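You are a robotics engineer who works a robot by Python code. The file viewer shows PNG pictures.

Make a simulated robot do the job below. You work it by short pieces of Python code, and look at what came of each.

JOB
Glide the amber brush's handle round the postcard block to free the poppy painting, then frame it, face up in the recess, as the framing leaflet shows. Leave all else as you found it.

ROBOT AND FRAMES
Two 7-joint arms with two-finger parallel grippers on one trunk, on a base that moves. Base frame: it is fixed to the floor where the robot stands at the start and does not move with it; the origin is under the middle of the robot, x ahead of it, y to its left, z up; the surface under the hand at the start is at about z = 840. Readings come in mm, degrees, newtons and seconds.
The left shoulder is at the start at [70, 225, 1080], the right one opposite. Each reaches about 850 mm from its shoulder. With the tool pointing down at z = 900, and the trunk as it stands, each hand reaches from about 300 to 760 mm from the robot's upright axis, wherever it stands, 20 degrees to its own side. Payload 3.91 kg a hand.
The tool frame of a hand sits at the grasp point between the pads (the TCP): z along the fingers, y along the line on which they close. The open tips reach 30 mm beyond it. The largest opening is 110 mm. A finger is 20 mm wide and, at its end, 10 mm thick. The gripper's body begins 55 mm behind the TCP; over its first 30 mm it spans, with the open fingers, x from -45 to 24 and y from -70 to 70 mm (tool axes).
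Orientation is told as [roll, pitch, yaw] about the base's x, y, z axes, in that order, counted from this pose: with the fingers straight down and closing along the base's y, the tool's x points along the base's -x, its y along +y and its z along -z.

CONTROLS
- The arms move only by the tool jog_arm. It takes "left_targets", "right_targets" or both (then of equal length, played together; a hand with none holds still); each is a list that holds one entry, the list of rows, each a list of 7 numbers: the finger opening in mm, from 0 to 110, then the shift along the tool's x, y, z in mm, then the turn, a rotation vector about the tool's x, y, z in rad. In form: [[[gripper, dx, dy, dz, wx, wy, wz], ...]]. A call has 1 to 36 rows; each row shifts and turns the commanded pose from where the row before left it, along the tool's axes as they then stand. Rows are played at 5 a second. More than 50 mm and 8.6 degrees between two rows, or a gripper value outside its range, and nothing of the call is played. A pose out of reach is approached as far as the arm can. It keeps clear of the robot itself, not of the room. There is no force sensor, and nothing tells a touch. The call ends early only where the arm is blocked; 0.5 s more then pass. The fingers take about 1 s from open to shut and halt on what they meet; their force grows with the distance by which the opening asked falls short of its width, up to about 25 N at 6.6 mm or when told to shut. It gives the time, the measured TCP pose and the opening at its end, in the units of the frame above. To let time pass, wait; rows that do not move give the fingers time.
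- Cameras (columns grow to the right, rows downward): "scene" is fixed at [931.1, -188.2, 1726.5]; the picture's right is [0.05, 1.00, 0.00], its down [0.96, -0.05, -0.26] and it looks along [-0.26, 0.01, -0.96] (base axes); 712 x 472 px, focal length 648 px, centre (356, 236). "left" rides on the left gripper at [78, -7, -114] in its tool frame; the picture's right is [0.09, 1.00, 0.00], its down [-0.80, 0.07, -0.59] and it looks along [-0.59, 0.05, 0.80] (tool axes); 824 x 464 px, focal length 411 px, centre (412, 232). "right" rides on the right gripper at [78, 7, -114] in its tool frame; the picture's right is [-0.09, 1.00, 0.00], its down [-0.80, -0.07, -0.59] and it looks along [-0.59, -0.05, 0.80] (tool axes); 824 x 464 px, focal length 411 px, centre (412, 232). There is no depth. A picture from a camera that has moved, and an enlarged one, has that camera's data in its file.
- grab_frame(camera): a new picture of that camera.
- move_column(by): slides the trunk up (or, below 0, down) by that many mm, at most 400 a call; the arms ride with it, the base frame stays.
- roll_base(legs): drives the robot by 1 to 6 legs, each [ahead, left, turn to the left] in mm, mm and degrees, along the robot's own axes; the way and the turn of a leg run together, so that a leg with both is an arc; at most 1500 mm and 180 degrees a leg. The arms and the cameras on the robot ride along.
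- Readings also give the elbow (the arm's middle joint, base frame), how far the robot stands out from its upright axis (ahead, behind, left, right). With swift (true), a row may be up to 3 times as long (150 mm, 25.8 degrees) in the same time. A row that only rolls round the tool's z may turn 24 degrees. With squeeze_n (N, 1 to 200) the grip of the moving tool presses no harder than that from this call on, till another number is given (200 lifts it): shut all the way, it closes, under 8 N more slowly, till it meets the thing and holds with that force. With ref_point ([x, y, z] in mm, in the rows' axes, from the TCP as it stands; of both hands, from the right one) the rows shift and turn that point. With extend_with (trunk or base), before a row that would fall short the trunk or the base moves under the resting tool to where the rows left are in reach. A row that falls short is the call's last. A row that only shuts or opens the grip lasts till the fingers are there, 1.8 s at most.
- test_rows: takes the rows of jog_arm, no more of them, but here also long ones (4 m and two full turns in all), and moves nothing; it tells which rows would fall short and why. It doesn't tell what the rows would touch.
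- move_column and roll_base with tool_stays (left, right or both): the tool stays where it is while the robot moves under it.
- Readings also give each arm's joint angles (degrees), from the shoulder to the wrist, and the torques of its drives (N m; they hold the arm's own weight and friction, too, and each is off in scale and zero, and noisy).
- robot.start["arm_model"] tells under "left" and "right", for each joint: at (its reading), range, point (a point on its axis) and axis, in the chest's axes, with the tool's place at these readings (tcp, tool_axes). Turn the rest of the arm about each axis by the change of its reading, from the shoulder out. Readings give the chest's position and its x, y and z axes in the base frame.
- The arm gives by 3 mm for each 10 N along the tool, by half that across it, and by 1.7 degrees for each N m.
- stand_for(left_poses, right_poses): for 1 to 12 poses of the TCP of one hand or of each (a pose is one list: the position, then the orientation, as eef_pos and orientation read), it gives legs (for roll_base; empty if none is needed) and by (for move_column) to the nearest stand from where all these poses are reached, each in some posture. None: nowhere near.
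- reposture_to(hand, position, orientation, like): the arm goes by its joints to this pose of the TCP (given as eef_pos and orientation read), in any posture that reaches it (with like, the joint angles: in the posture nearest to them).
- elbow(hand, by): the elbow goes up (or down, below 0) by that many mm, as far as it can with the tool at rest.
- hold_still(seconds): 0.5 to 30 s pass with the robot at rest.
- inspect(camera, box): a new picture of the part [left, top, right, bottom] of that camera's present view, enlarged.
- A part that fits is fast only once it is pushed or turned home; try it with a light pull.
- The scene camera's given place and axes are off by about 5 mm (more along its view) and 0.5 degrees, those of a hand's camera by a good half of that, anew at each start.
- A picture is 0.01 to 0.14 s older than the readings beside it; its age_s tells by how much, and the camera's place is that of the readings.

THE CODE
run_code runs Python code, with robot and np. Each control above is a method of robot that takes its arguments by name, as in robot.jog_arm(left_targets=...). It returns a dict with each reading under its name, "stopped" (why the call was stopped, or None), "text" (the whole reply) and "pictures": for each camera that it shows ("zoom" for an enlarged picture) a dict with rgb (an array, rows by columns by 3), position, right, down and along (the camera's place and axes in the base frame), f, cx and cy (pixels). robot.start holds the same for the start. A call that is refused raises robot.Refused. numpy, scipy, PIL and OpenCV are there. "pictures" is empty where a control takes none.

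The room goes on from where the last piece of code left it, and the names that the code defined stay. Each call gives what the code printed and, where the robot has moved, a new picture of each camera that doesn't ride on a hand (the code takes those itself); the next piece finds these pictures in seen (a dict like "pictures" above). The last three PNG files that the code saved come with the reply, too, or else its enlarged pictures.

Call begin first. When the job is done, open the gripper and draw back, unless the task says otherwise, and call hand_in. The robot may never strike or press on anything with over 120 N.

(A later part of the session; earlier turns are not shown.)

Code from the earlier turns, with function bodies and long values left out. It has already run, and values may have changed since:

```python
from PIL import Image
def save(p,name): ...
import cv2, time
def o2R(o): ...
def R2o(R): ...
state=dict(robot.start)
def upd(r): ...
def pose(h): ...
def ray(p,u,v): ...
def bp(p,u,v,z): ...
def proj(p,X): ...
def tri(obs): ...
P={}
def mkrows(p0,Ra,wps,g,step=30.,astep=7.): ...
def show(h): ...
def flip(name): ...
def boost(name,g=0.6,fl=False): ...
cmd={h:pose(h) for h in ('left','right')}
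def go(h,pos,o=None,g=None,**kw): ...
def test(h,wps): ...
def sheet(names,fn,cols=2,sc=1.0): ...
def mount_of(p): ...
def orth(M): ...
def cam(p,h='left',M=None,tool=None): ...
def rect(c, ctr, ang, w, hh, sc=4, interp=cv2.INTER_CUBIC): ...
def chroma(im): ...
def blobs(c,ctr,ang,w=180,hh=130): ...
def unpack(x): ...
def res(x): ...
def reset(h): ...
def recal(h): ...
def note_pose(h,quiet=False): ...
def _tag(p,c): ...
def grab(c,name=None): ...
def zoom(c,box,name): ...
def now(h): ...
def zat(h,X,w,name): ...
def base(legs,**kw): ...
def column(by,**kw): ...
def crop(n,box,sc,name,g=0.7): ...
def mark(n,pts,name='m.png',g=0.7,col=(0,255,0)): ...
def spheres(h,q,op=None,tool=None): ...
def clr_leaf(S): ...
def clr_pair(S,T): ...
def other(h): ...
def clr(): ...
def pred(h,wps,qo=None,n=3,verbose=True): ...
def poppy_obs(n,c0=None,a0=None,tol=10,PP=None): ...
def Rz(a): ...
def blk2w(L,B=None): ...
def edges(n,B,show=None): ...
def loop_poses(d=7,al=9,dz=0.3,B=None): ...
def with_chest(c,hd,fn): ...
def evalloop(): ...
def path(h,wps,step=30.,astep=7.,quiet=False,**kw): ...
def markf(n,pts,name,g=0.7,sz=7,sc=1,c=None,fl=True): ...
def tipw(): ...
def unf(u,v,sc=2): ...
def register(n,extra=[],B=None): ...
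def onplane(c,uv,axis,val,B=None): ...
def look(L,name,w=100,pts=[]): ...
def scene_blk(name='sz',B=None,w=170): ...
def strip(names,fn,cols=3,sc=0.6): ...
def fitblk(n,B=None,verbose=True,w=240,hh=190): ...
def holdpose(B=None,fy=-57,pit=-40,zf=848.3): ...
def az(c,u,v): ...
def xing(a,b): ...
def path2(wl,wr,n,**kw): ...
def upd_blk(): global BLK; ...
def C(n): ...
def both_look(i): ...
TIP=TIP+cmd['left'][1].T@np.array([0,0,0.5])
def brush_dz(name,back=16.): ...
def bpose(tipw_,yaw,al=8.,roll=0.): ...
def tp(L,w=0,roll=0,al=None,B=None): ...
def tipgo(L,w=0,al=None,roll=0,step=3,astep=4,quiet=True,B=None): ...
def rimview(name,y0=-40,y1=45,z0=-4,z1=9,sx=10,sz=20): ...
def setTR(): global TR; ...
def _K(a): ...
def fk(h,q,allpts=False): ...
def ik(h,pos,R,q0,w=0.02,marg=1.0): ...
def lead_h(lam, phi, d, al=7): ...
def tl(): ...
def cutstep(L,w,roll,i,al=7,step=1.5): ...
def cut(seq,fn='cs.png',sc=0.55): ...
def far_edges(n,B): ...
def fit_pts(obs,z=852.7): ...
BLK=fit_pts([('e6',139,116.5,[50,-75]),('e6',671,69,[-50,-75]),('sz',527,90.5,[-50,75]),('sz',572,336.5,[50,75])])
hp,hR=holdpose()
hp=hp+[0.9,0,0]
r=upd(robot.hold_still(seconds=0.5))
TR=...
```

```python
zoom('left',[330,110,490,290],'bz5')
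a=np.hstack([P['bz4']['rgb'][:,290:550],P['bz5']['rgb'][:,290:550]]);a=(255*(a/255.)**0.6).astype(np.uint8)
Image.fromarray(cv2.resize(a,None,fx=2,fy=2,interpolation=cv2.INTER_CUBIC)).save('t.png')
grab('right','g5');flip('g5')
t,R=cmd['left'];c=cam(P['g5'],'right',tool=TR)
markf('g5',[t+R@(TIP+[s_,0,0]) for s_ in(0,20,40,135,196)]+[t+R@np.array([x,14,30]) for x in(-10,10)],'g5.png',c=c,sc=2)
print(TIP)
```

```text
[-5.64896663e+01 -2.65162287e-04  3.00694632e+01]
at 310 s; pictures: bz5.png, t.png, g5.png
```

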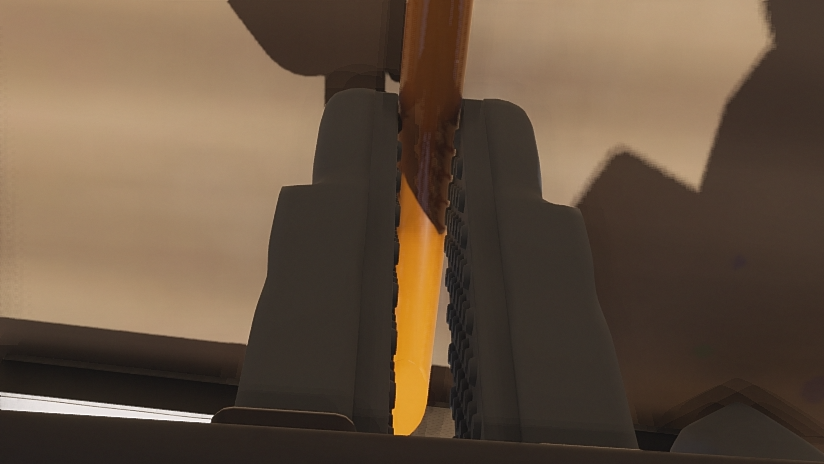

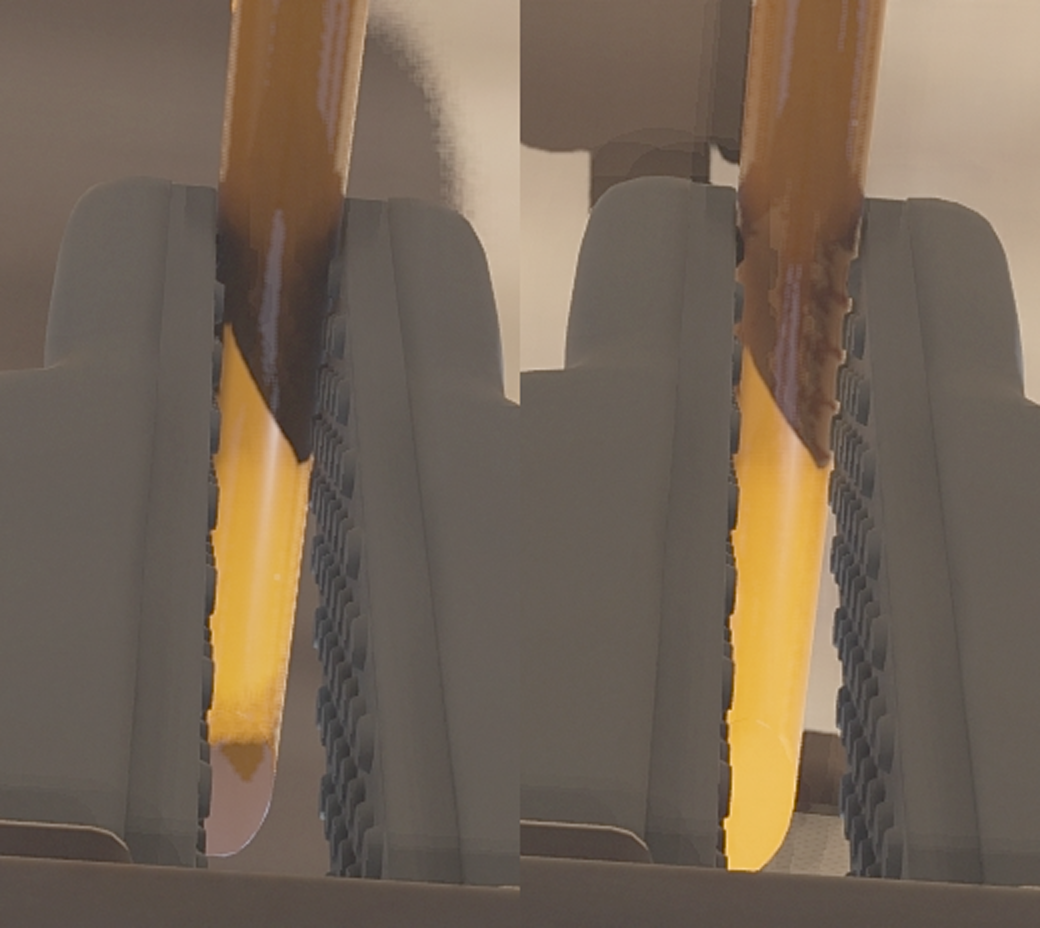

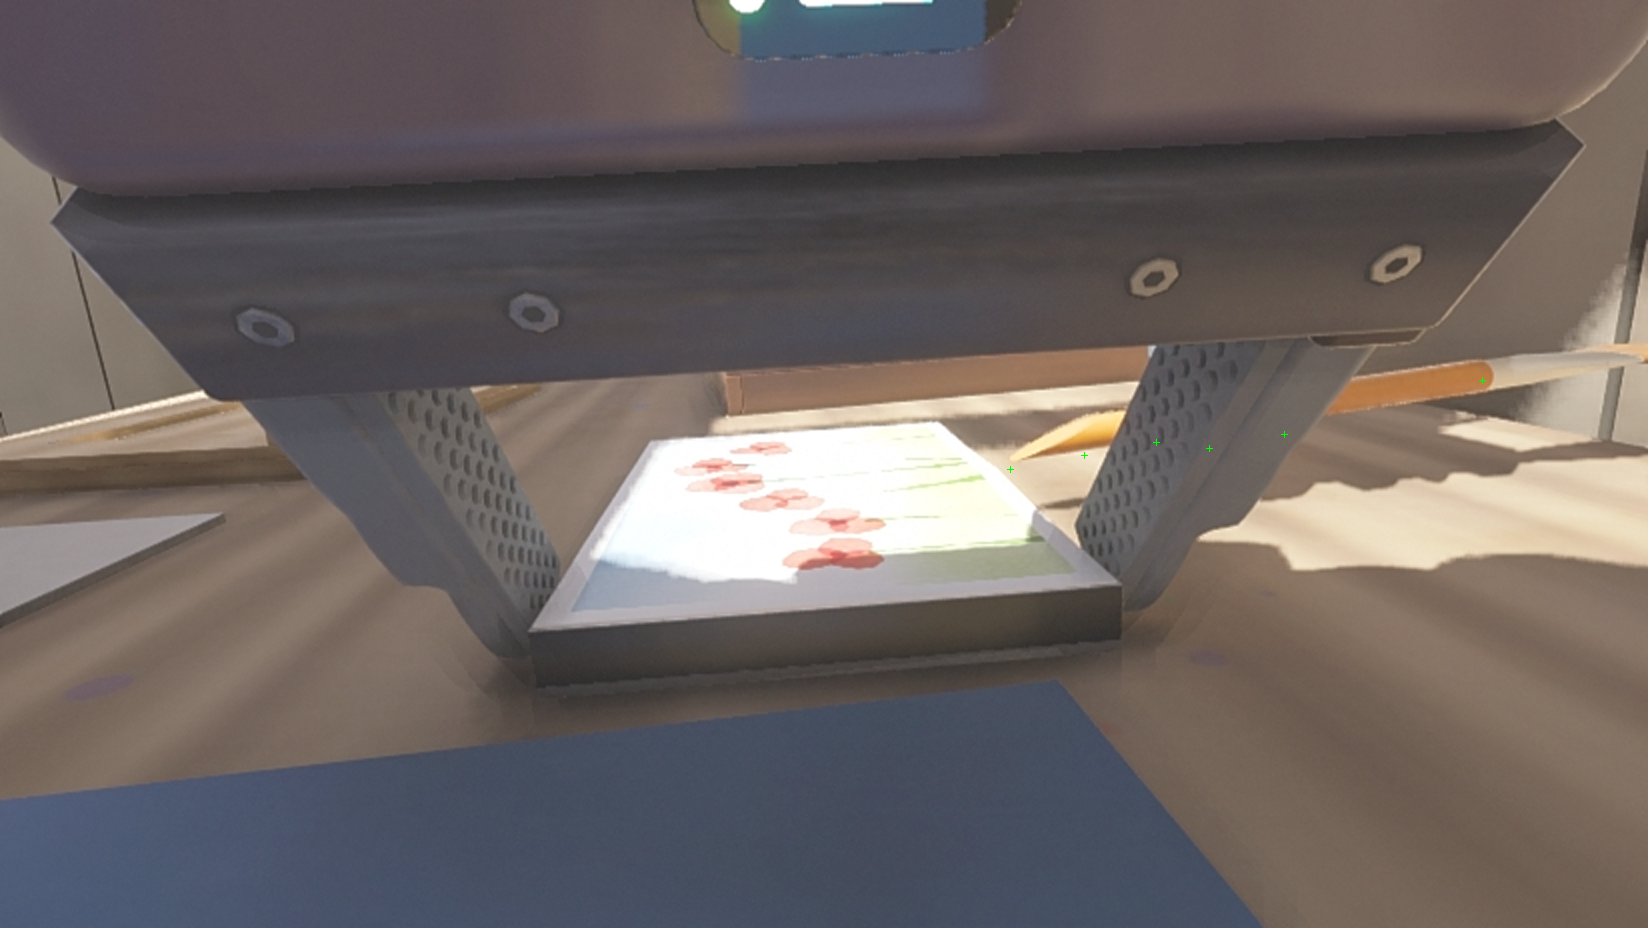

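```python
TIP=TIP+[0,0,-1.4]
cmd['left']=(cmd['left'][0]+[-0.3,-0.3,0.6],cmd['left'][1])
AL=7.5
tipgo([53,0,0.1],w=-177,step=1)
c=look([50,0,1],'h0',80,[[50,0,-0.6]])
tipgo([51,0,0.0],w=-177,step=1)
c=look([50,0,1],'h1',80,[[50,0,-0.6]])
```

```text
at 311 s; pictures: scene, h0.png, h1.png
```

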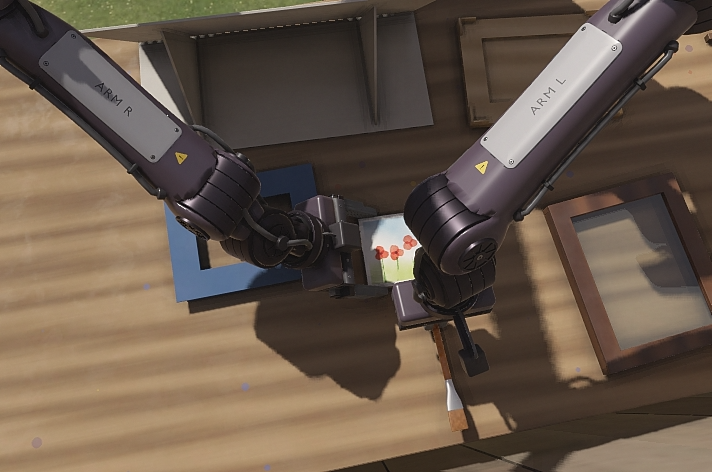

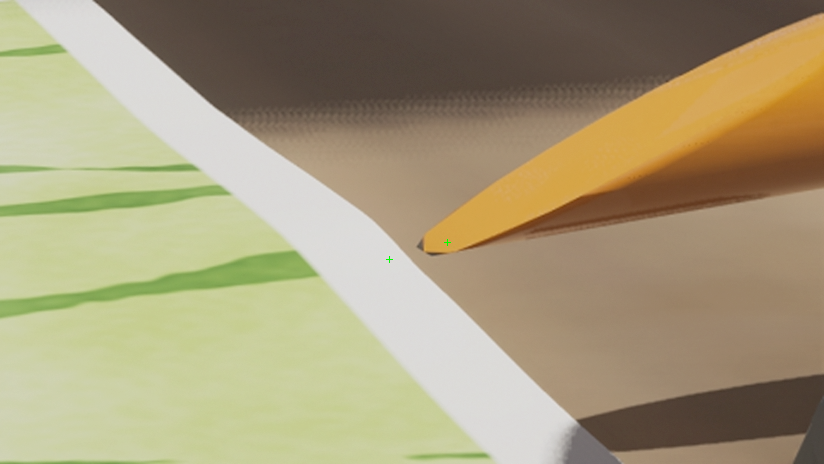

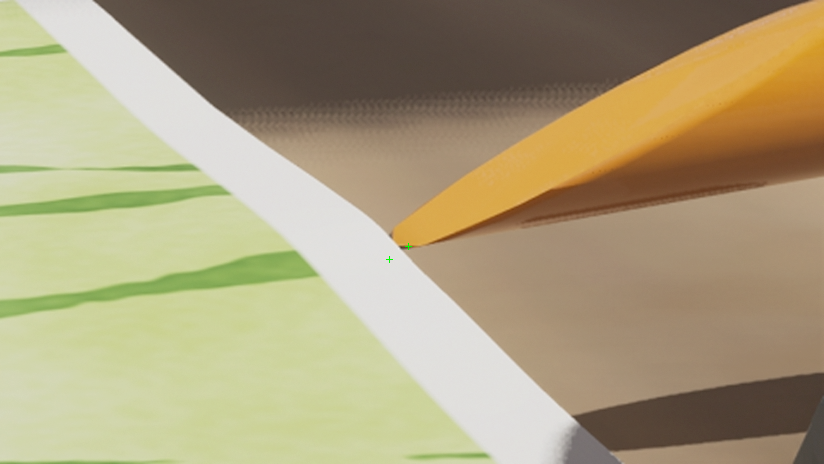

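```python
nn=[]
for i,(L,ro) in enumerate([([48,0,-0.2],0),([45,0,-0.4],0),([42,0,-0.5],0),([42,0,-0.5],12),([42,0,-0.6],24),([42,0,-0.7],35)]):
    tipgo(L,w=-177,roll=ro,step=1.2,astep=3);look([46,0,1],'k%d'%i,110);nn.append('k%d'%i)
note_pose('left');clr()
strip(nn,'cs.png',3,0.6)
```

```text
left [806.6, -61.4, 882.8] [34.6, 7.3, -171.5] err [-1.3 -0.1 -0.7] [0.4 0.3 0.3] open 7.3 J [90, 33, -119, 81, -28, 16, -28]
clear: leaf L (200, 2) R (68, 10) pair (79, (25, 24))
at 319 s; pictures: scene, cs.png
```

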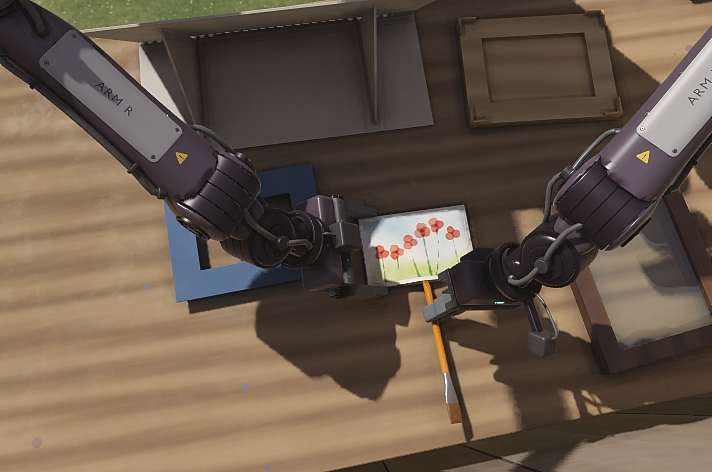

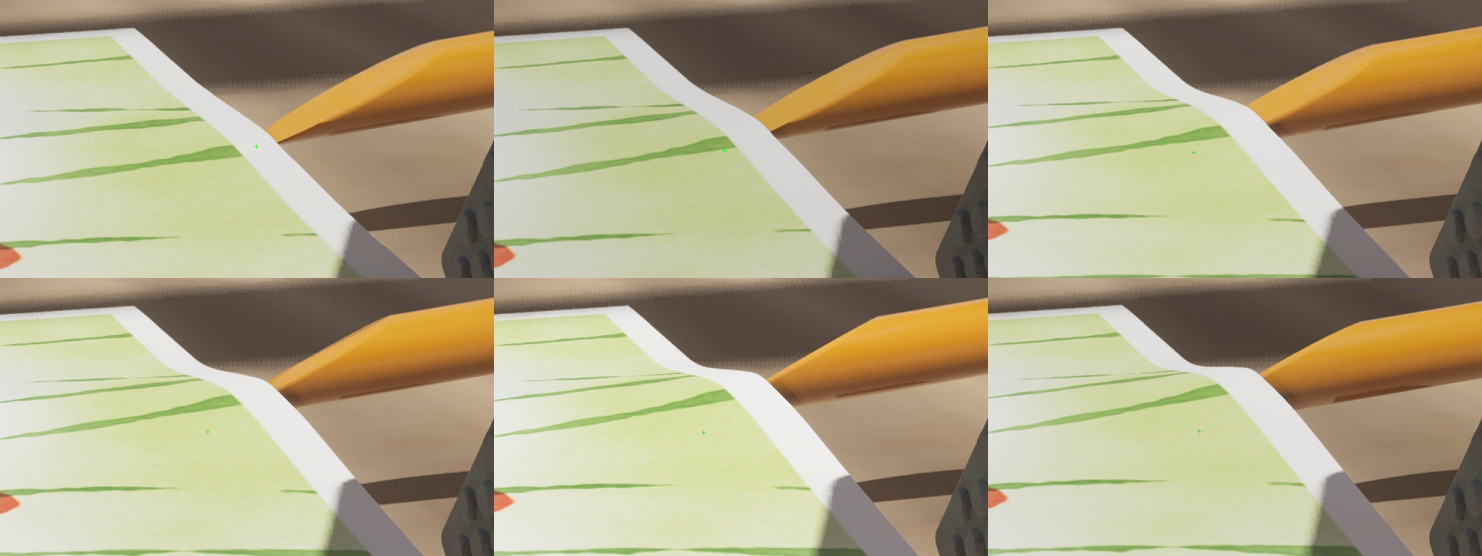

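```python
cut([([42,14,-0.7],-177,35,7.5),([42,30,-0.7],-177,35,7.5),([42,46,-0.7],-177,35,8),([42,61,-0.7],-177,35,8.5)])
```

```text
left [801.5, -0.4, 884.8] [34.9, 8.5, -171.9] err [-0.3  0.3  0.4] [ 0.1  0.  -0.1] open 7.2 J [94, 41, -123, 85, -26, 19, -33]
clear: leaf L (211, 1) R (66, 9) pair (134, (32, 28))
at 329 s; pictures: scene, cs.png
```

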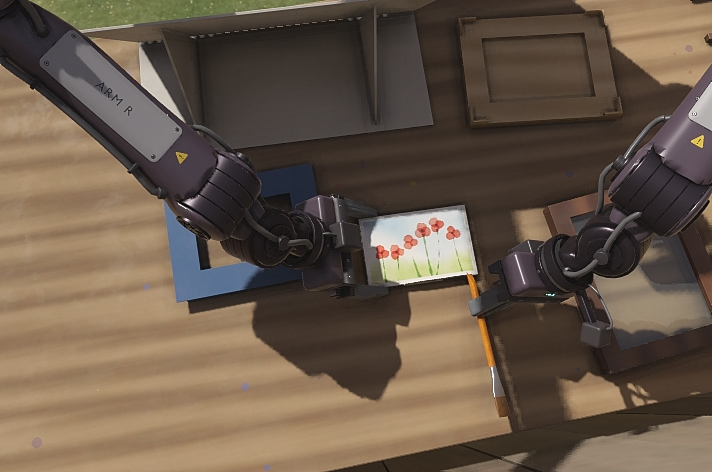

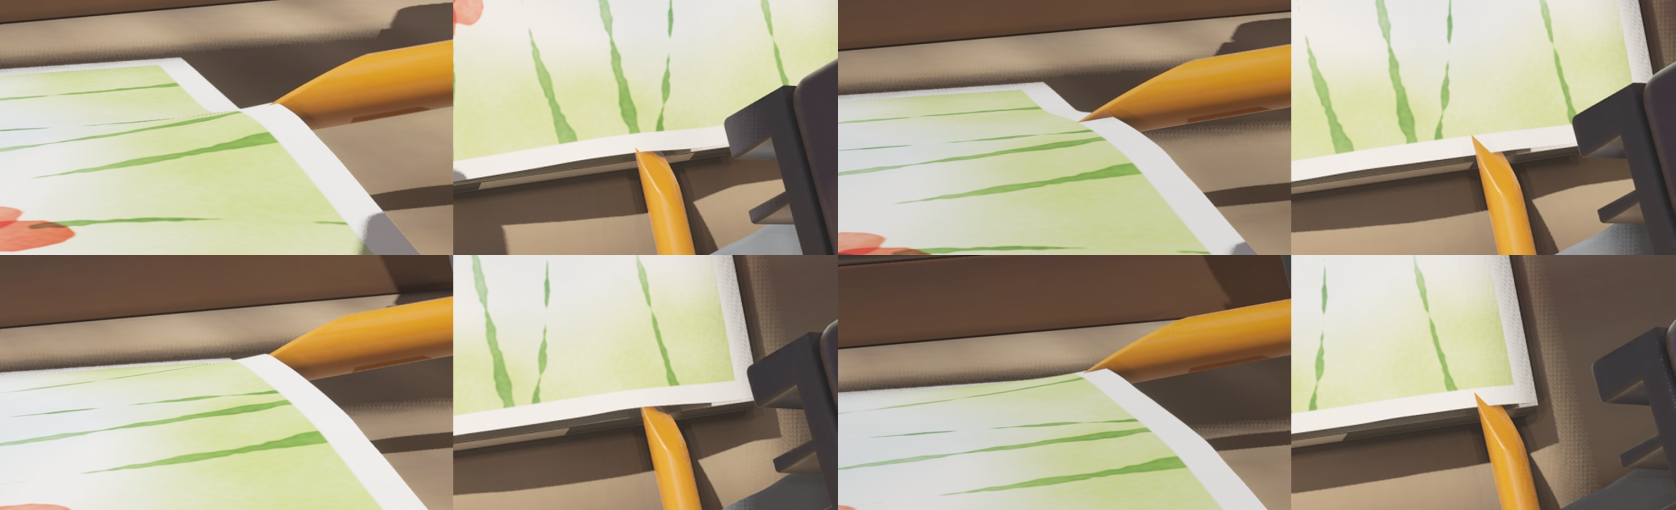

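```python
cut([([42.5,66.5,-0.7],-165,35,8.5),([43,69,-0.7],-147,33,8.5),([41,68.5,-0.7],-128,28,8.5),([32,68.5,-0.7],-128,28,8.5),([18,68.5,-0.7],-128,28,9),([4,68.5,-0.7],-128,28,9)])
```

```text
left [730.4, 33.0, 886.0] [27.7, 8.9, -122.8] err [-1.6  1.1 -0.4] [0.1 0.3 0. ] open 7.2 J [91, 50, -116, 111, -42, -27, 17]
clear: leaf L (133, 17) R (68, 10) pair (151, (25, 24))
at 341 s; pictures: scene, cs.png
```

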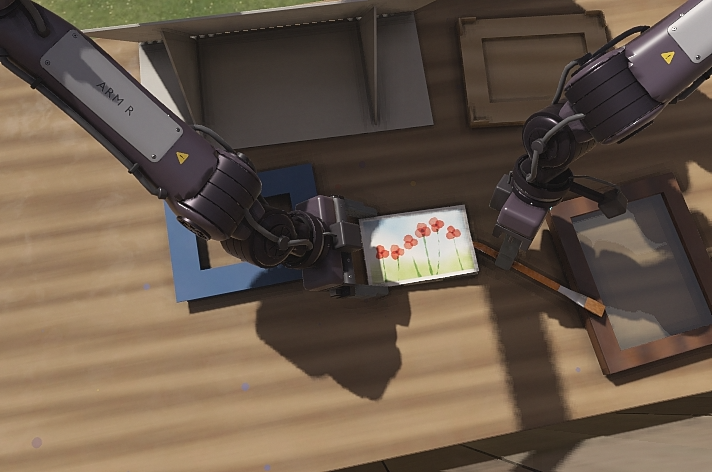

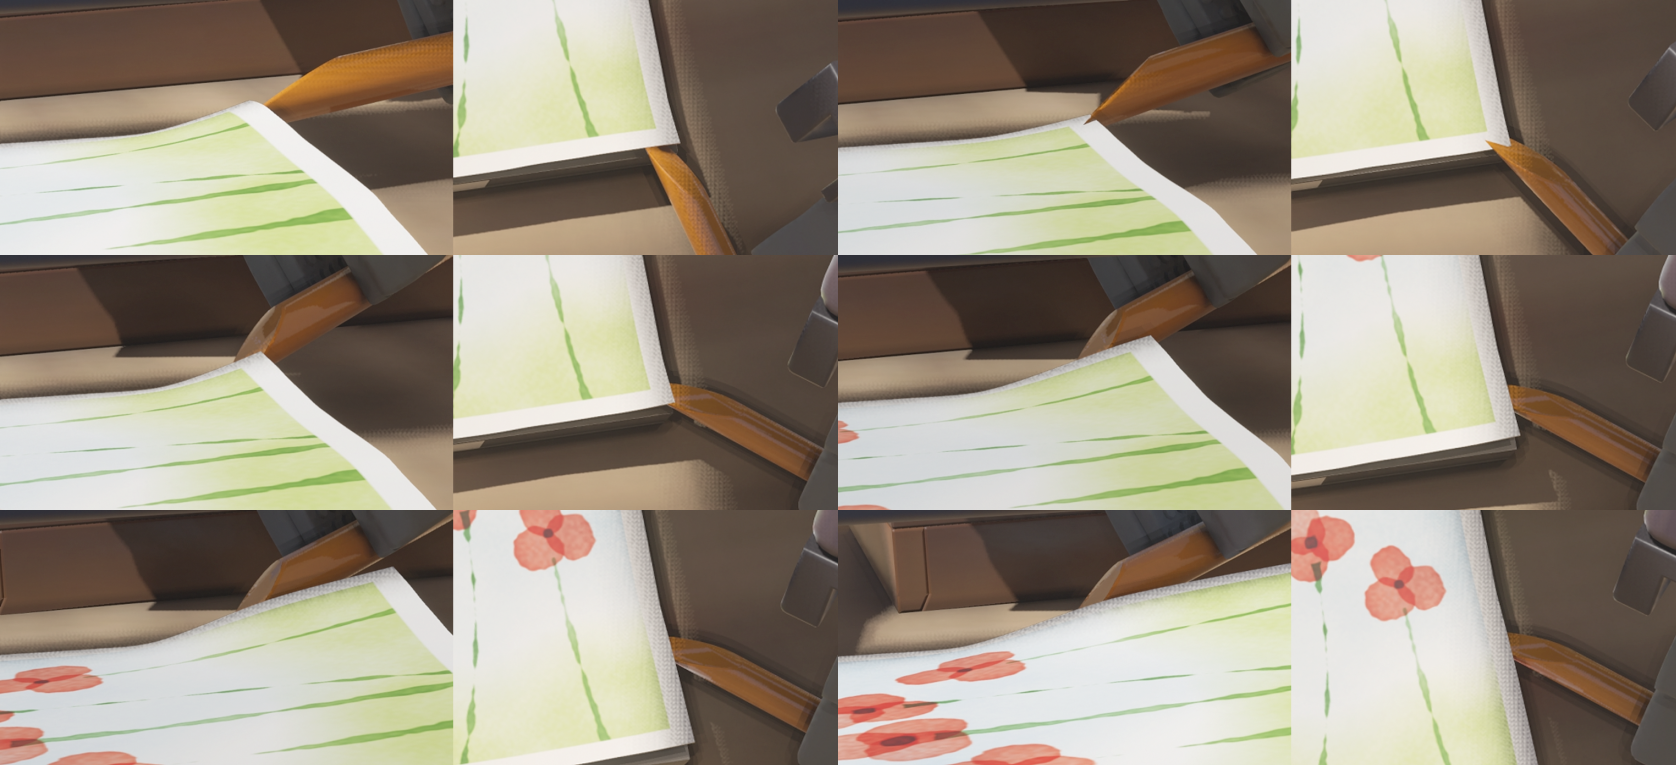

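```python
d=np.array([35,3,0.])
path2((cmd['left'][0]+d,cmd['left'][1]),(cmd['right'][0]+d,cmd['right'][1]),16);clr()
BLK['c']=BLK['c']+d;setTR()
zat('scene',BLK['c'],200,'sz');fitblk('sz');print(BLK)
markf('sz',[blk2w([x,y,0]) for x in(-50,50) for y in(-75,0,75)],'sz.png',fl=False,sc=2)
plan=[([-12,68.5,-0.7],-128,28,9),([-28,68.5,-0.7],-126,27,9.5),([-39,68.5,-0.7],-118,26,10),([-43,69,-0.7],-98,24,10),([-44.3,69.5,-0.7],-72,22,10),([-44,68,-0.7],-45,20,9),([-44,57,-0.7],-45,20,8.5),([-44,30,-0.7],-45,20,8.5),([-44,0,-0.7],-45,18,8.5)]
wl=[tp(L,w,r,a) for L,w,r,a in plan]
pred('left',wl);r=test('left',wl)
```

```text
left [764.9, 34.6, 885.5] [27.7, 8.7, -122.8] err [-2.1 -0.3 -0.9] [-0.1  0.4  0. ] open 7.2 J [90, 47, -115, 104, -42, -23, 15]
right [756.6, -159.8, 871.2] [-0.1, -40.0, 95.0] err [ 0.2 -0.1 -0.1] [ 0.  -0.1  0.4] open 99.9 J [91, 27, -125, 79, -21, 31, 60]
clear: leaf L (155, 17) R (72, 5) pair (151, (25, 24))
sz n 4 [749.41 -84.09 852.7 ] a 5.67 scale 0.9987
{'c': array([750.73167773, -83.32001334, 852.7       ]), 'a': np.float64(5.22220477201863)}
[751.  33. 886.] [  28.    9. -123.] err 0.0 [90, 48, -115, 106, -42, -24, 15] leaf (147, 17) pair (150, (25, 24))
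[734.  32. 887.] [  27.    9. -121.] err 0.0 [90, 48, -115, 109, -45, -28, 20] leaf (133, 17) pair (149, (25, 32))
[716.  33. 888.] [  26.   10. -113.] err 0.0 [90, 46, -114, 112, -52, -32, 34] leaf (112, 17) pair (147, (25, 25))
[694.  33. 888.] [ 24.  10. -93.] err 0.0 [88, 38, -110, 110, -70, -34, 67] leaf (86, 17) pair (143, (22, 25))
[672.  25. 888.] [ 22.  10. -67.] err 0.0 [91, 26, -113, 105, -83, -24, 104] leaf (76, 17) pair (128, (18, 22))
[656.   7. 888.] [ 20.   9. -40.] err 0.0 [95, 16, -118, 99, -83, -8, 132] leaf (76, 17) pair (96, (21, 25))
[657.  -4. 887.] [ 20.   9. -40.] err 0.0 [95, 15, -118, 98, -83, -8, 133] leaf (80, 17) pair (87, (21, 25))
[659. -31. 887.] [ 20.   9. -40.] err 0.0 [95, 10, -118, 94, -83, -6, 134] leaf (77, 17) pair (64, (21, 25))
[662. -60. 888.] [ 18.   9. -40.] err 0.0 [94, 6, -116, 90, -83, -3, 133] leaf (79, 17) pair (40, (21, 25))
every row is in reach
at 345 s; pictures: scene, sz.png
```

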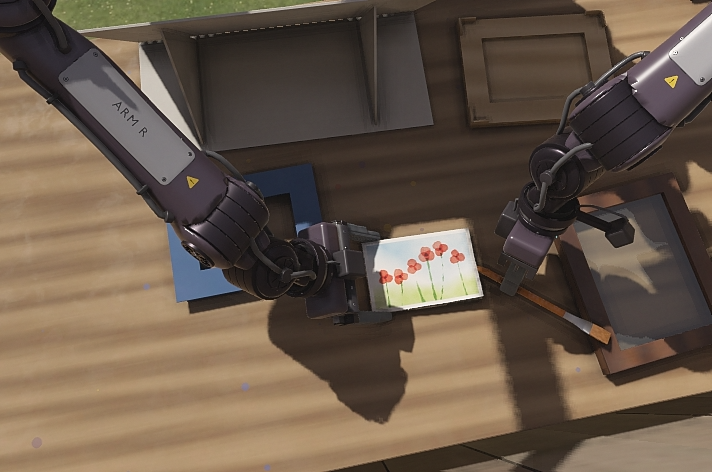

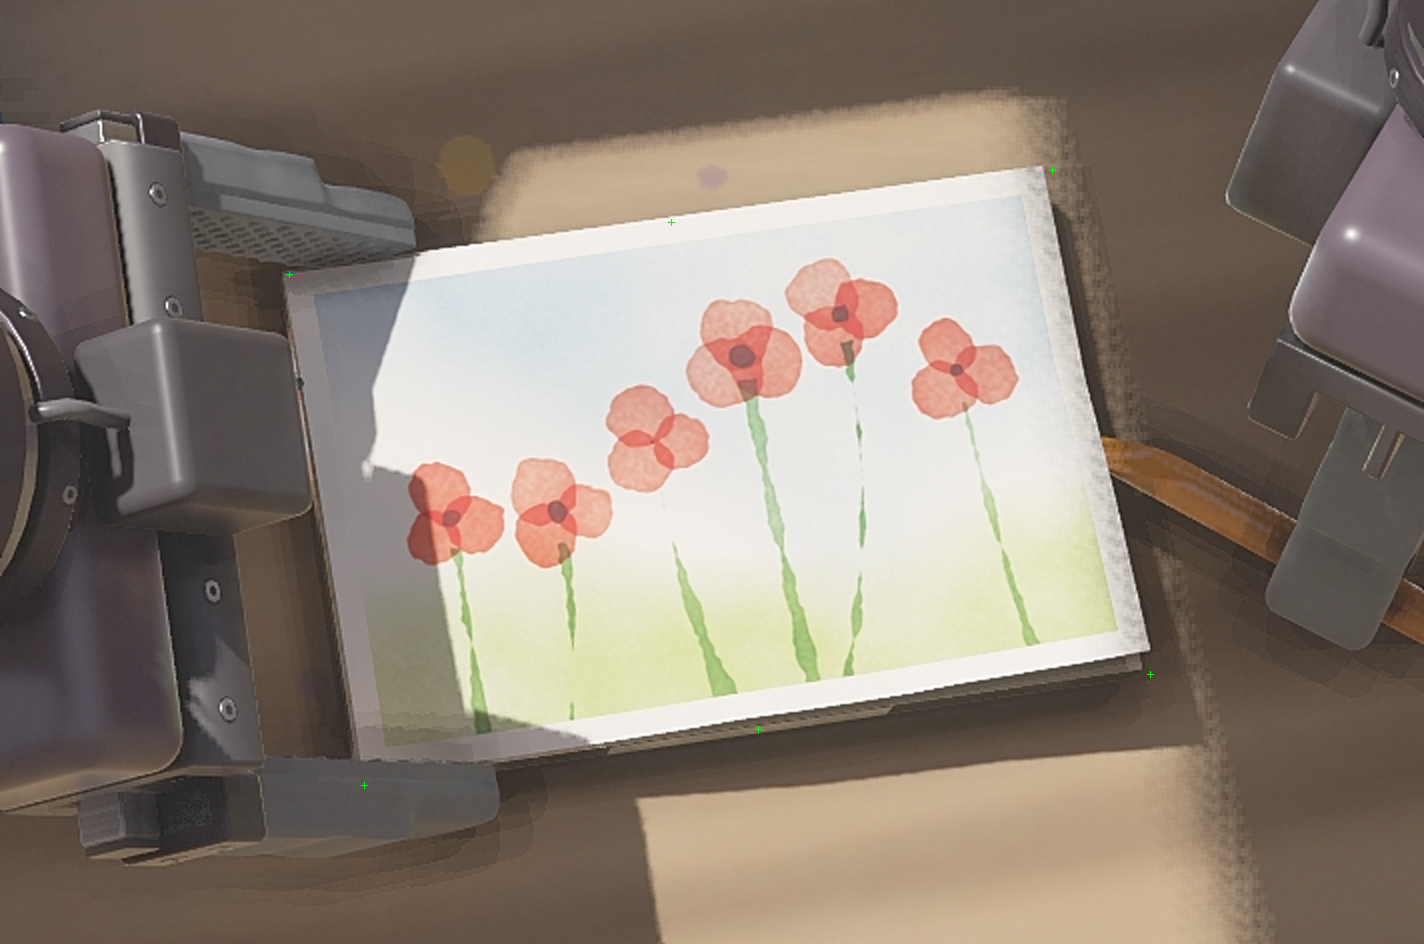

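```python
BLK['c']=BLK['c']+[-0.7,-1.2,0];setTR()
cmd['left']=(cmd['left'][0]+[-1.0,0,0],cmd['left'][1])
cut(plan[:6])
```

```text
left [654.3, 4.6, 885.9] [20.1, 9.1, -39.7] err [-0.9 -1.3 -1.8] [0.1 0.  0.1] open 7.2 J [103, 12, -127, 102, -75, -2, 136]
clear: leaf L (69, 17) R (72, 5) pair (98, (21, 25))
at 359 s; pictures: scene, cs.png
```

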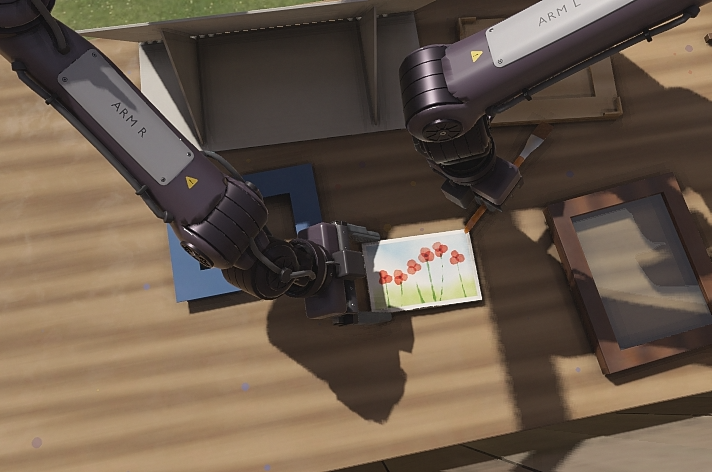

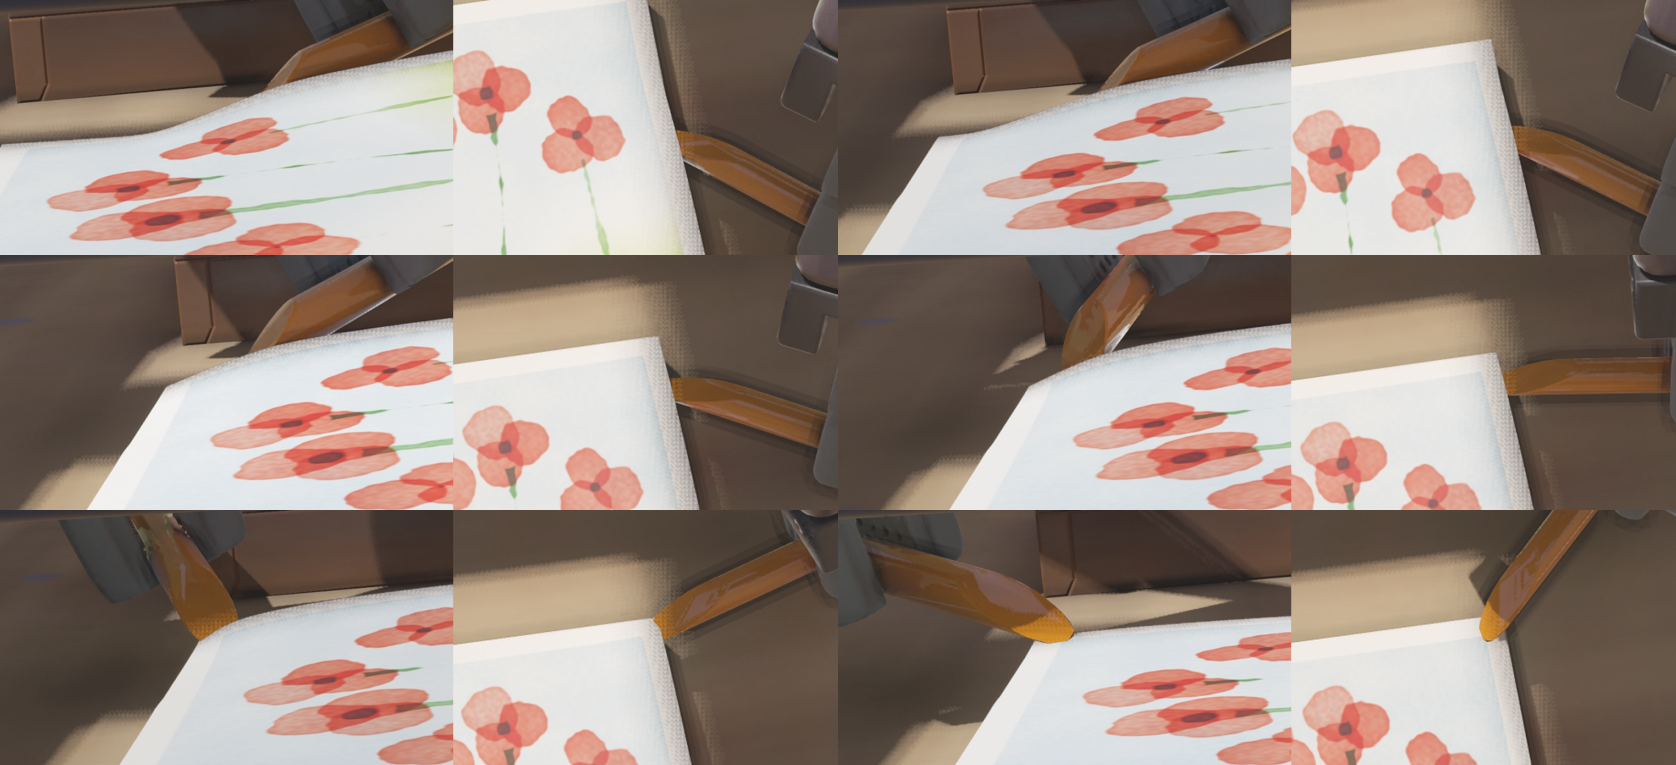

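```python
tipgo([-44,68,4],w=-45,roll=20,al=9,step=2)
tipgo([-55,82,14],w=-60,roll=10,al=9,step=6)
zat('scene',blk2w([-40,60,0]),70,'sz2');boost('sz2',0.8)
plan3=[([-28,67,-0.7],-120,32,10),([-38,67,-0.7],-105,35,10),([-42,67,-0.7],-90,35,10),([-43,68,-0.7],-68,33,10),([-43,67,-0.7],-45,30,9.5),([-43,55,-0.7],-42,28,9),([-43,30,-0.7],-45,24,8.5),([-43,5,-0.7],-45,20,8.5)]
wl=[tp(L,w,r,a) for L,w,r,a in plan3]
pred('left',wl);r=test('left',wl)
```

```text
[726.  32. 886.] [  32.   10. -115.] err 0.0 [112, 33, -146, 114, -27, -29, 41] leaf (80, 17) pair (149, (22, 25))
[701.  32. 886.] [  35.   10. -100.] err 0.0 [107, 30, -140, 118, -42, -40, 64] leaf (67, 17) pair (149, (22, 25))
[684.  28. 886.] [ 35.  10. -85.] err 0.0 [102, 23, -133, 116, -63, -39, 94] leaf (33, 17) pair (141, (22, 25))
[666.  19. 886.] [ 33.  10. -63.] err 0.0 [98, 14, -126, 108, -81, -27, 122] leaf (28, 17) pair (124, (18, 25))
[654.   2. 886.] [ 30.  10. -40.] err 0.0 [99, 6, -126, 99, -83, -8, 141] leaf (35, 17) pair (86, (18, 22))
[654. -12. 886.] [ 28.   9. -37.] err 0.0 [98, 5, -125, 97, -83, -5, 142] leaf (49, 17) pair (76, (21, 25))
[658. -33. 887.] [ 24.   9. -40.] err 0.0 [99, 5, -123, 95, -81, -4, 138] leaf (55, 17) pair (62, (21, 25))
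[662. -57. 887.] [ 20.   9. -40.] err 0.0 [98, 3, -121, 92, -80, -1, 136] leaf (64, 17) pair (43, (21, 25))
every row is in reach
at 361 s; pictures: scene, sz2.png
```

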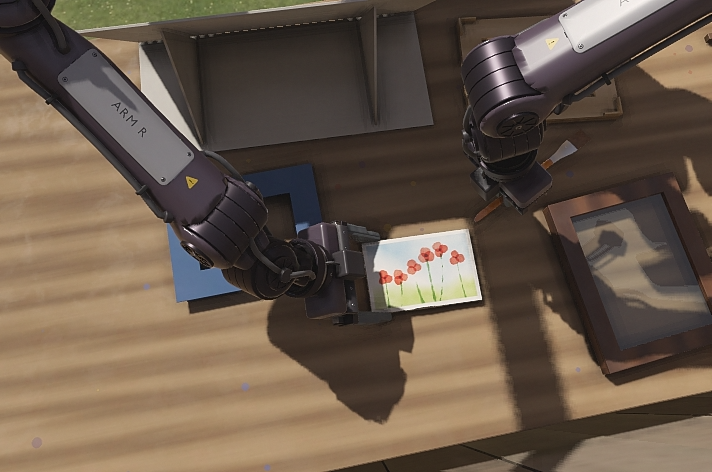

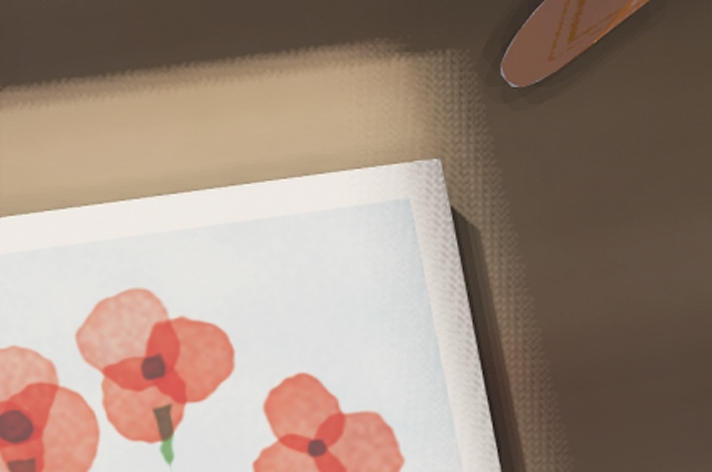

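```python
X=bp(C('sz2'),510,85,tipw()[2]);print('tip seen',((X-BLK['c'])@Rz(BLK['a'])).round(1),'model',tl(),'corner',((bp(C('sz2'),440.5,159,852.7)-BLK['c'])@Rz(BLK['a'])).round(1))
path('left',[(cmd['left'][0]+[0,10,40],cmd['left'][1]),([740,70,950],o2R([0,6,-110]))])
d=np.array([-35,-3,0.])
go('right',cmd['right'][0]+d,step=3)
BLK['c']=BLK['c']+d
upd_blk();print(far_edges('sz',BLK));setTR()
AL=7.5
path('left',[([790,10,940],o2R([0,6,-150])),tp([50,25,25],-177,0)]);clr()
tipgo([53,0,8],w=-177,step=6)
tipgo([53,0,0.5],w=-177,step=2,quiet=False);clr()
zoom('right',[240,110,590,310],'m4')
markf('m4',[blk2w([x,y,0]) for x in(-50,50) for y in(-75,75)],'m4.png',c=cam(P['m4'],'right',tool=TR))
c=look([50,0,1],'h0',80,[[50,0,-0.6]])
```

```text
tip seen [-54.5  82.4  14.1] model [-54.3  82.4  14.1] corner [-49.1  74.2   0. ]
left [739.1, 69.4, 947.2] [0.2, 6.1, -110.2] err [-0.9 -0.6 -2.8] [ 0.  -0.2 -0.2] open 7.2 J [113, 30, -129, 94, -65, 13, 41]
right [722.0, -161.9, 871.1] [-0.1, -40.0, 94.7] err [ 0.6  0.8 -0.2] [ 0.  -0.1  0.1] open 99.9 J [92, 31, -125, 88, -22, 25, 60]
sz n 4 [716.53 -86.12 852.7 ] a 5.05 scale 0.9964
block moved [1.5 1.4 0. ] -0.23
tip local [ 14.5 105.3  62.9]
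([np.float64(50.58), np.float64(49.58), np.float64(52.42), np.float64(50.58), np.float64(50.58)], [np.float64(74.42), np.float64(74.42), np.float64(74.42)])
left [815.6, -51.3, 911.4] [0.1, 7.7, -172.1] err [-0.3 -1.7 -2.1] [-0.1 -0.2 -0.1] open 7.5 J [102, 9, -127, 70, -58, 15, -18]
clear: leaf L (174, 3) R (67, 10) pair (51, (25, 24))
left [821.3, -73.4, 887.3] [0.1, 7.7, -172.1] err [ 0.2  0.9 -1.7] [-0.1 -0.2 -0.1] open 7.5 J [98, 4, -127, 63, -57, 15, -18]
clear: leaf L (156, 4) R (67, 10) pair (24, (25, 24))
at 372 s; pictures: scene, sz.png, m4.png, h0.png
```

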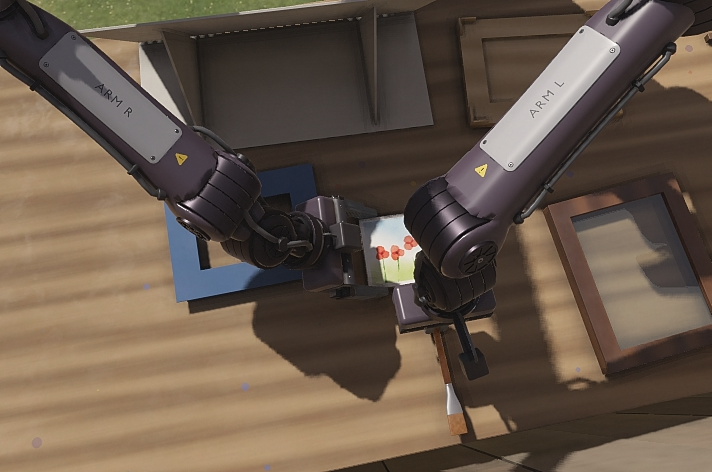

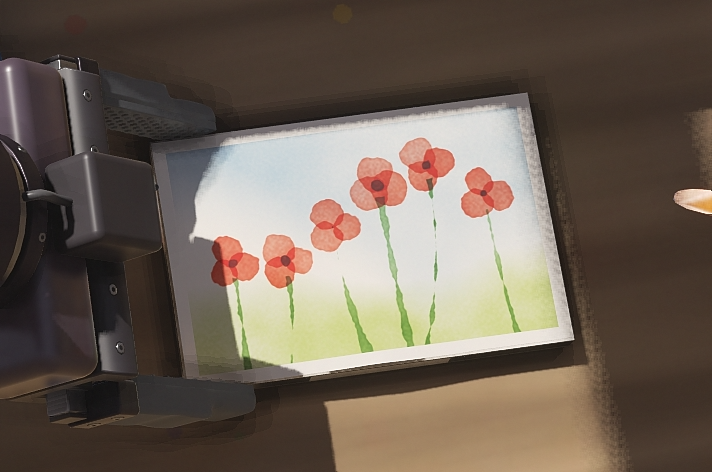

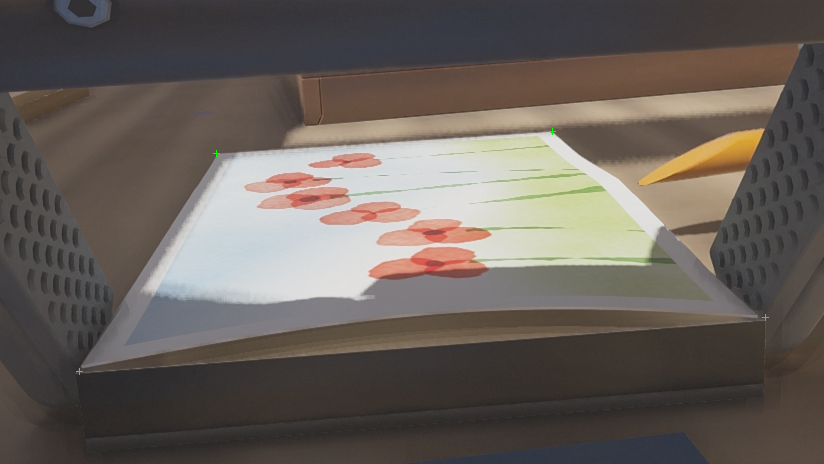

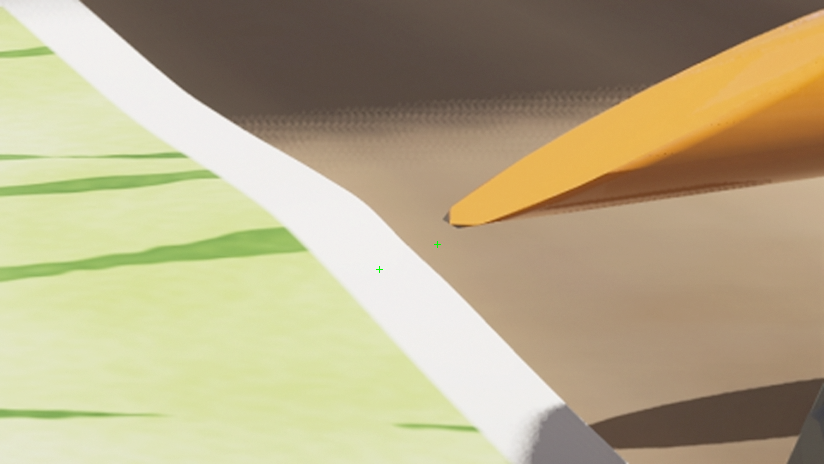

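```python
TIP=TIP+[0,0,-0.7]
BLK['c']=blk2w([0.3,-0.5,0]);setTR()
go('left',cmd['left'][0],squeeze_n=200)
AL=8.
nn=[]
for i,(L,ro) in enumerate([([51,0,0],0),([47,0,-0.2],0),([42,0,-0.4],0),([42,0,-0.5],18),([42,0,-0.6],35),([42,15,-0.6],35)]):
    tipgo(L,w=-177,roll=ro,step=1.3,astep=3);look([46,0,1],'k%d'%i,110);nn.append('k%d'%i)
note_pose('left');clr()
strip(nn,'cs.png',3,0.6)
```

```text
left [821.1, -73.4, 887.3] [0.1, 7.7, -172.1] err [ 0.   0.9 -1.7] [-0.1 -0.2 -0.1] open 7.5 J [98, 4, -127, 63, -57, 15, -18]
left [807.8, -46.7, 882.3] [34.7, 8.0, -172.3] err [ 0.1  0.8 -1.2] [ 0.3  0.  -0.2] open 7.5 J [90, 35, -119, 81, -27, 17, -31]
clear: leaf L (204, 2) R (67, 10) pair (91, (25, 24))
at 382 s; pictures: scene, cs.png
```

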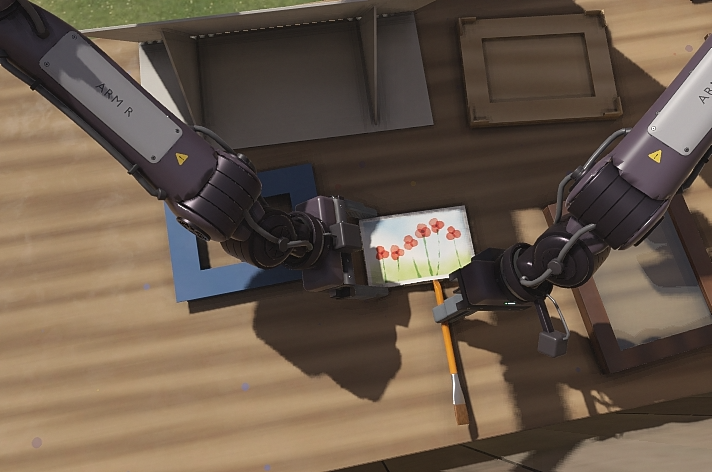

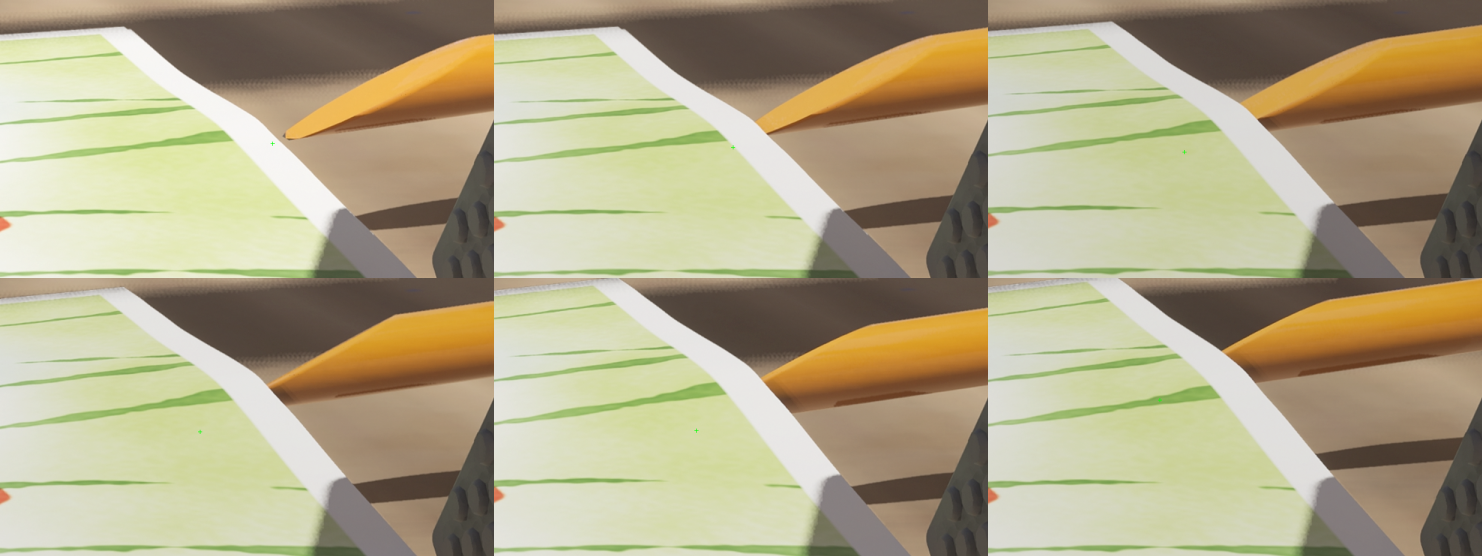

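```python
cut([([41,45,-0.6],-177,35,8.5,2.5),([41,65,-0.6],-167,35,9,2.5),([41.5,67.5,-0.6],-147,33,9),([39,67,-0.6],-128,30,9.5),([20,67,-0.6],-128,30,10,2.5),([4,67,-0.6],-128,30,10,2.5)])
```

```text
left [733.4, 29.5, 885.5] [30.0, 9.8, -122.8] err [ 0.2 -0.4 -0.9] [-0.2  0.1  0.2] open 7.5 J [87, 50, -115, 110, -38, -30, 13]
clear: leaf L (132, 17) R (69, 10) pair (150, (25, 24))
at 395 s; pictures: scene, cs.png
```

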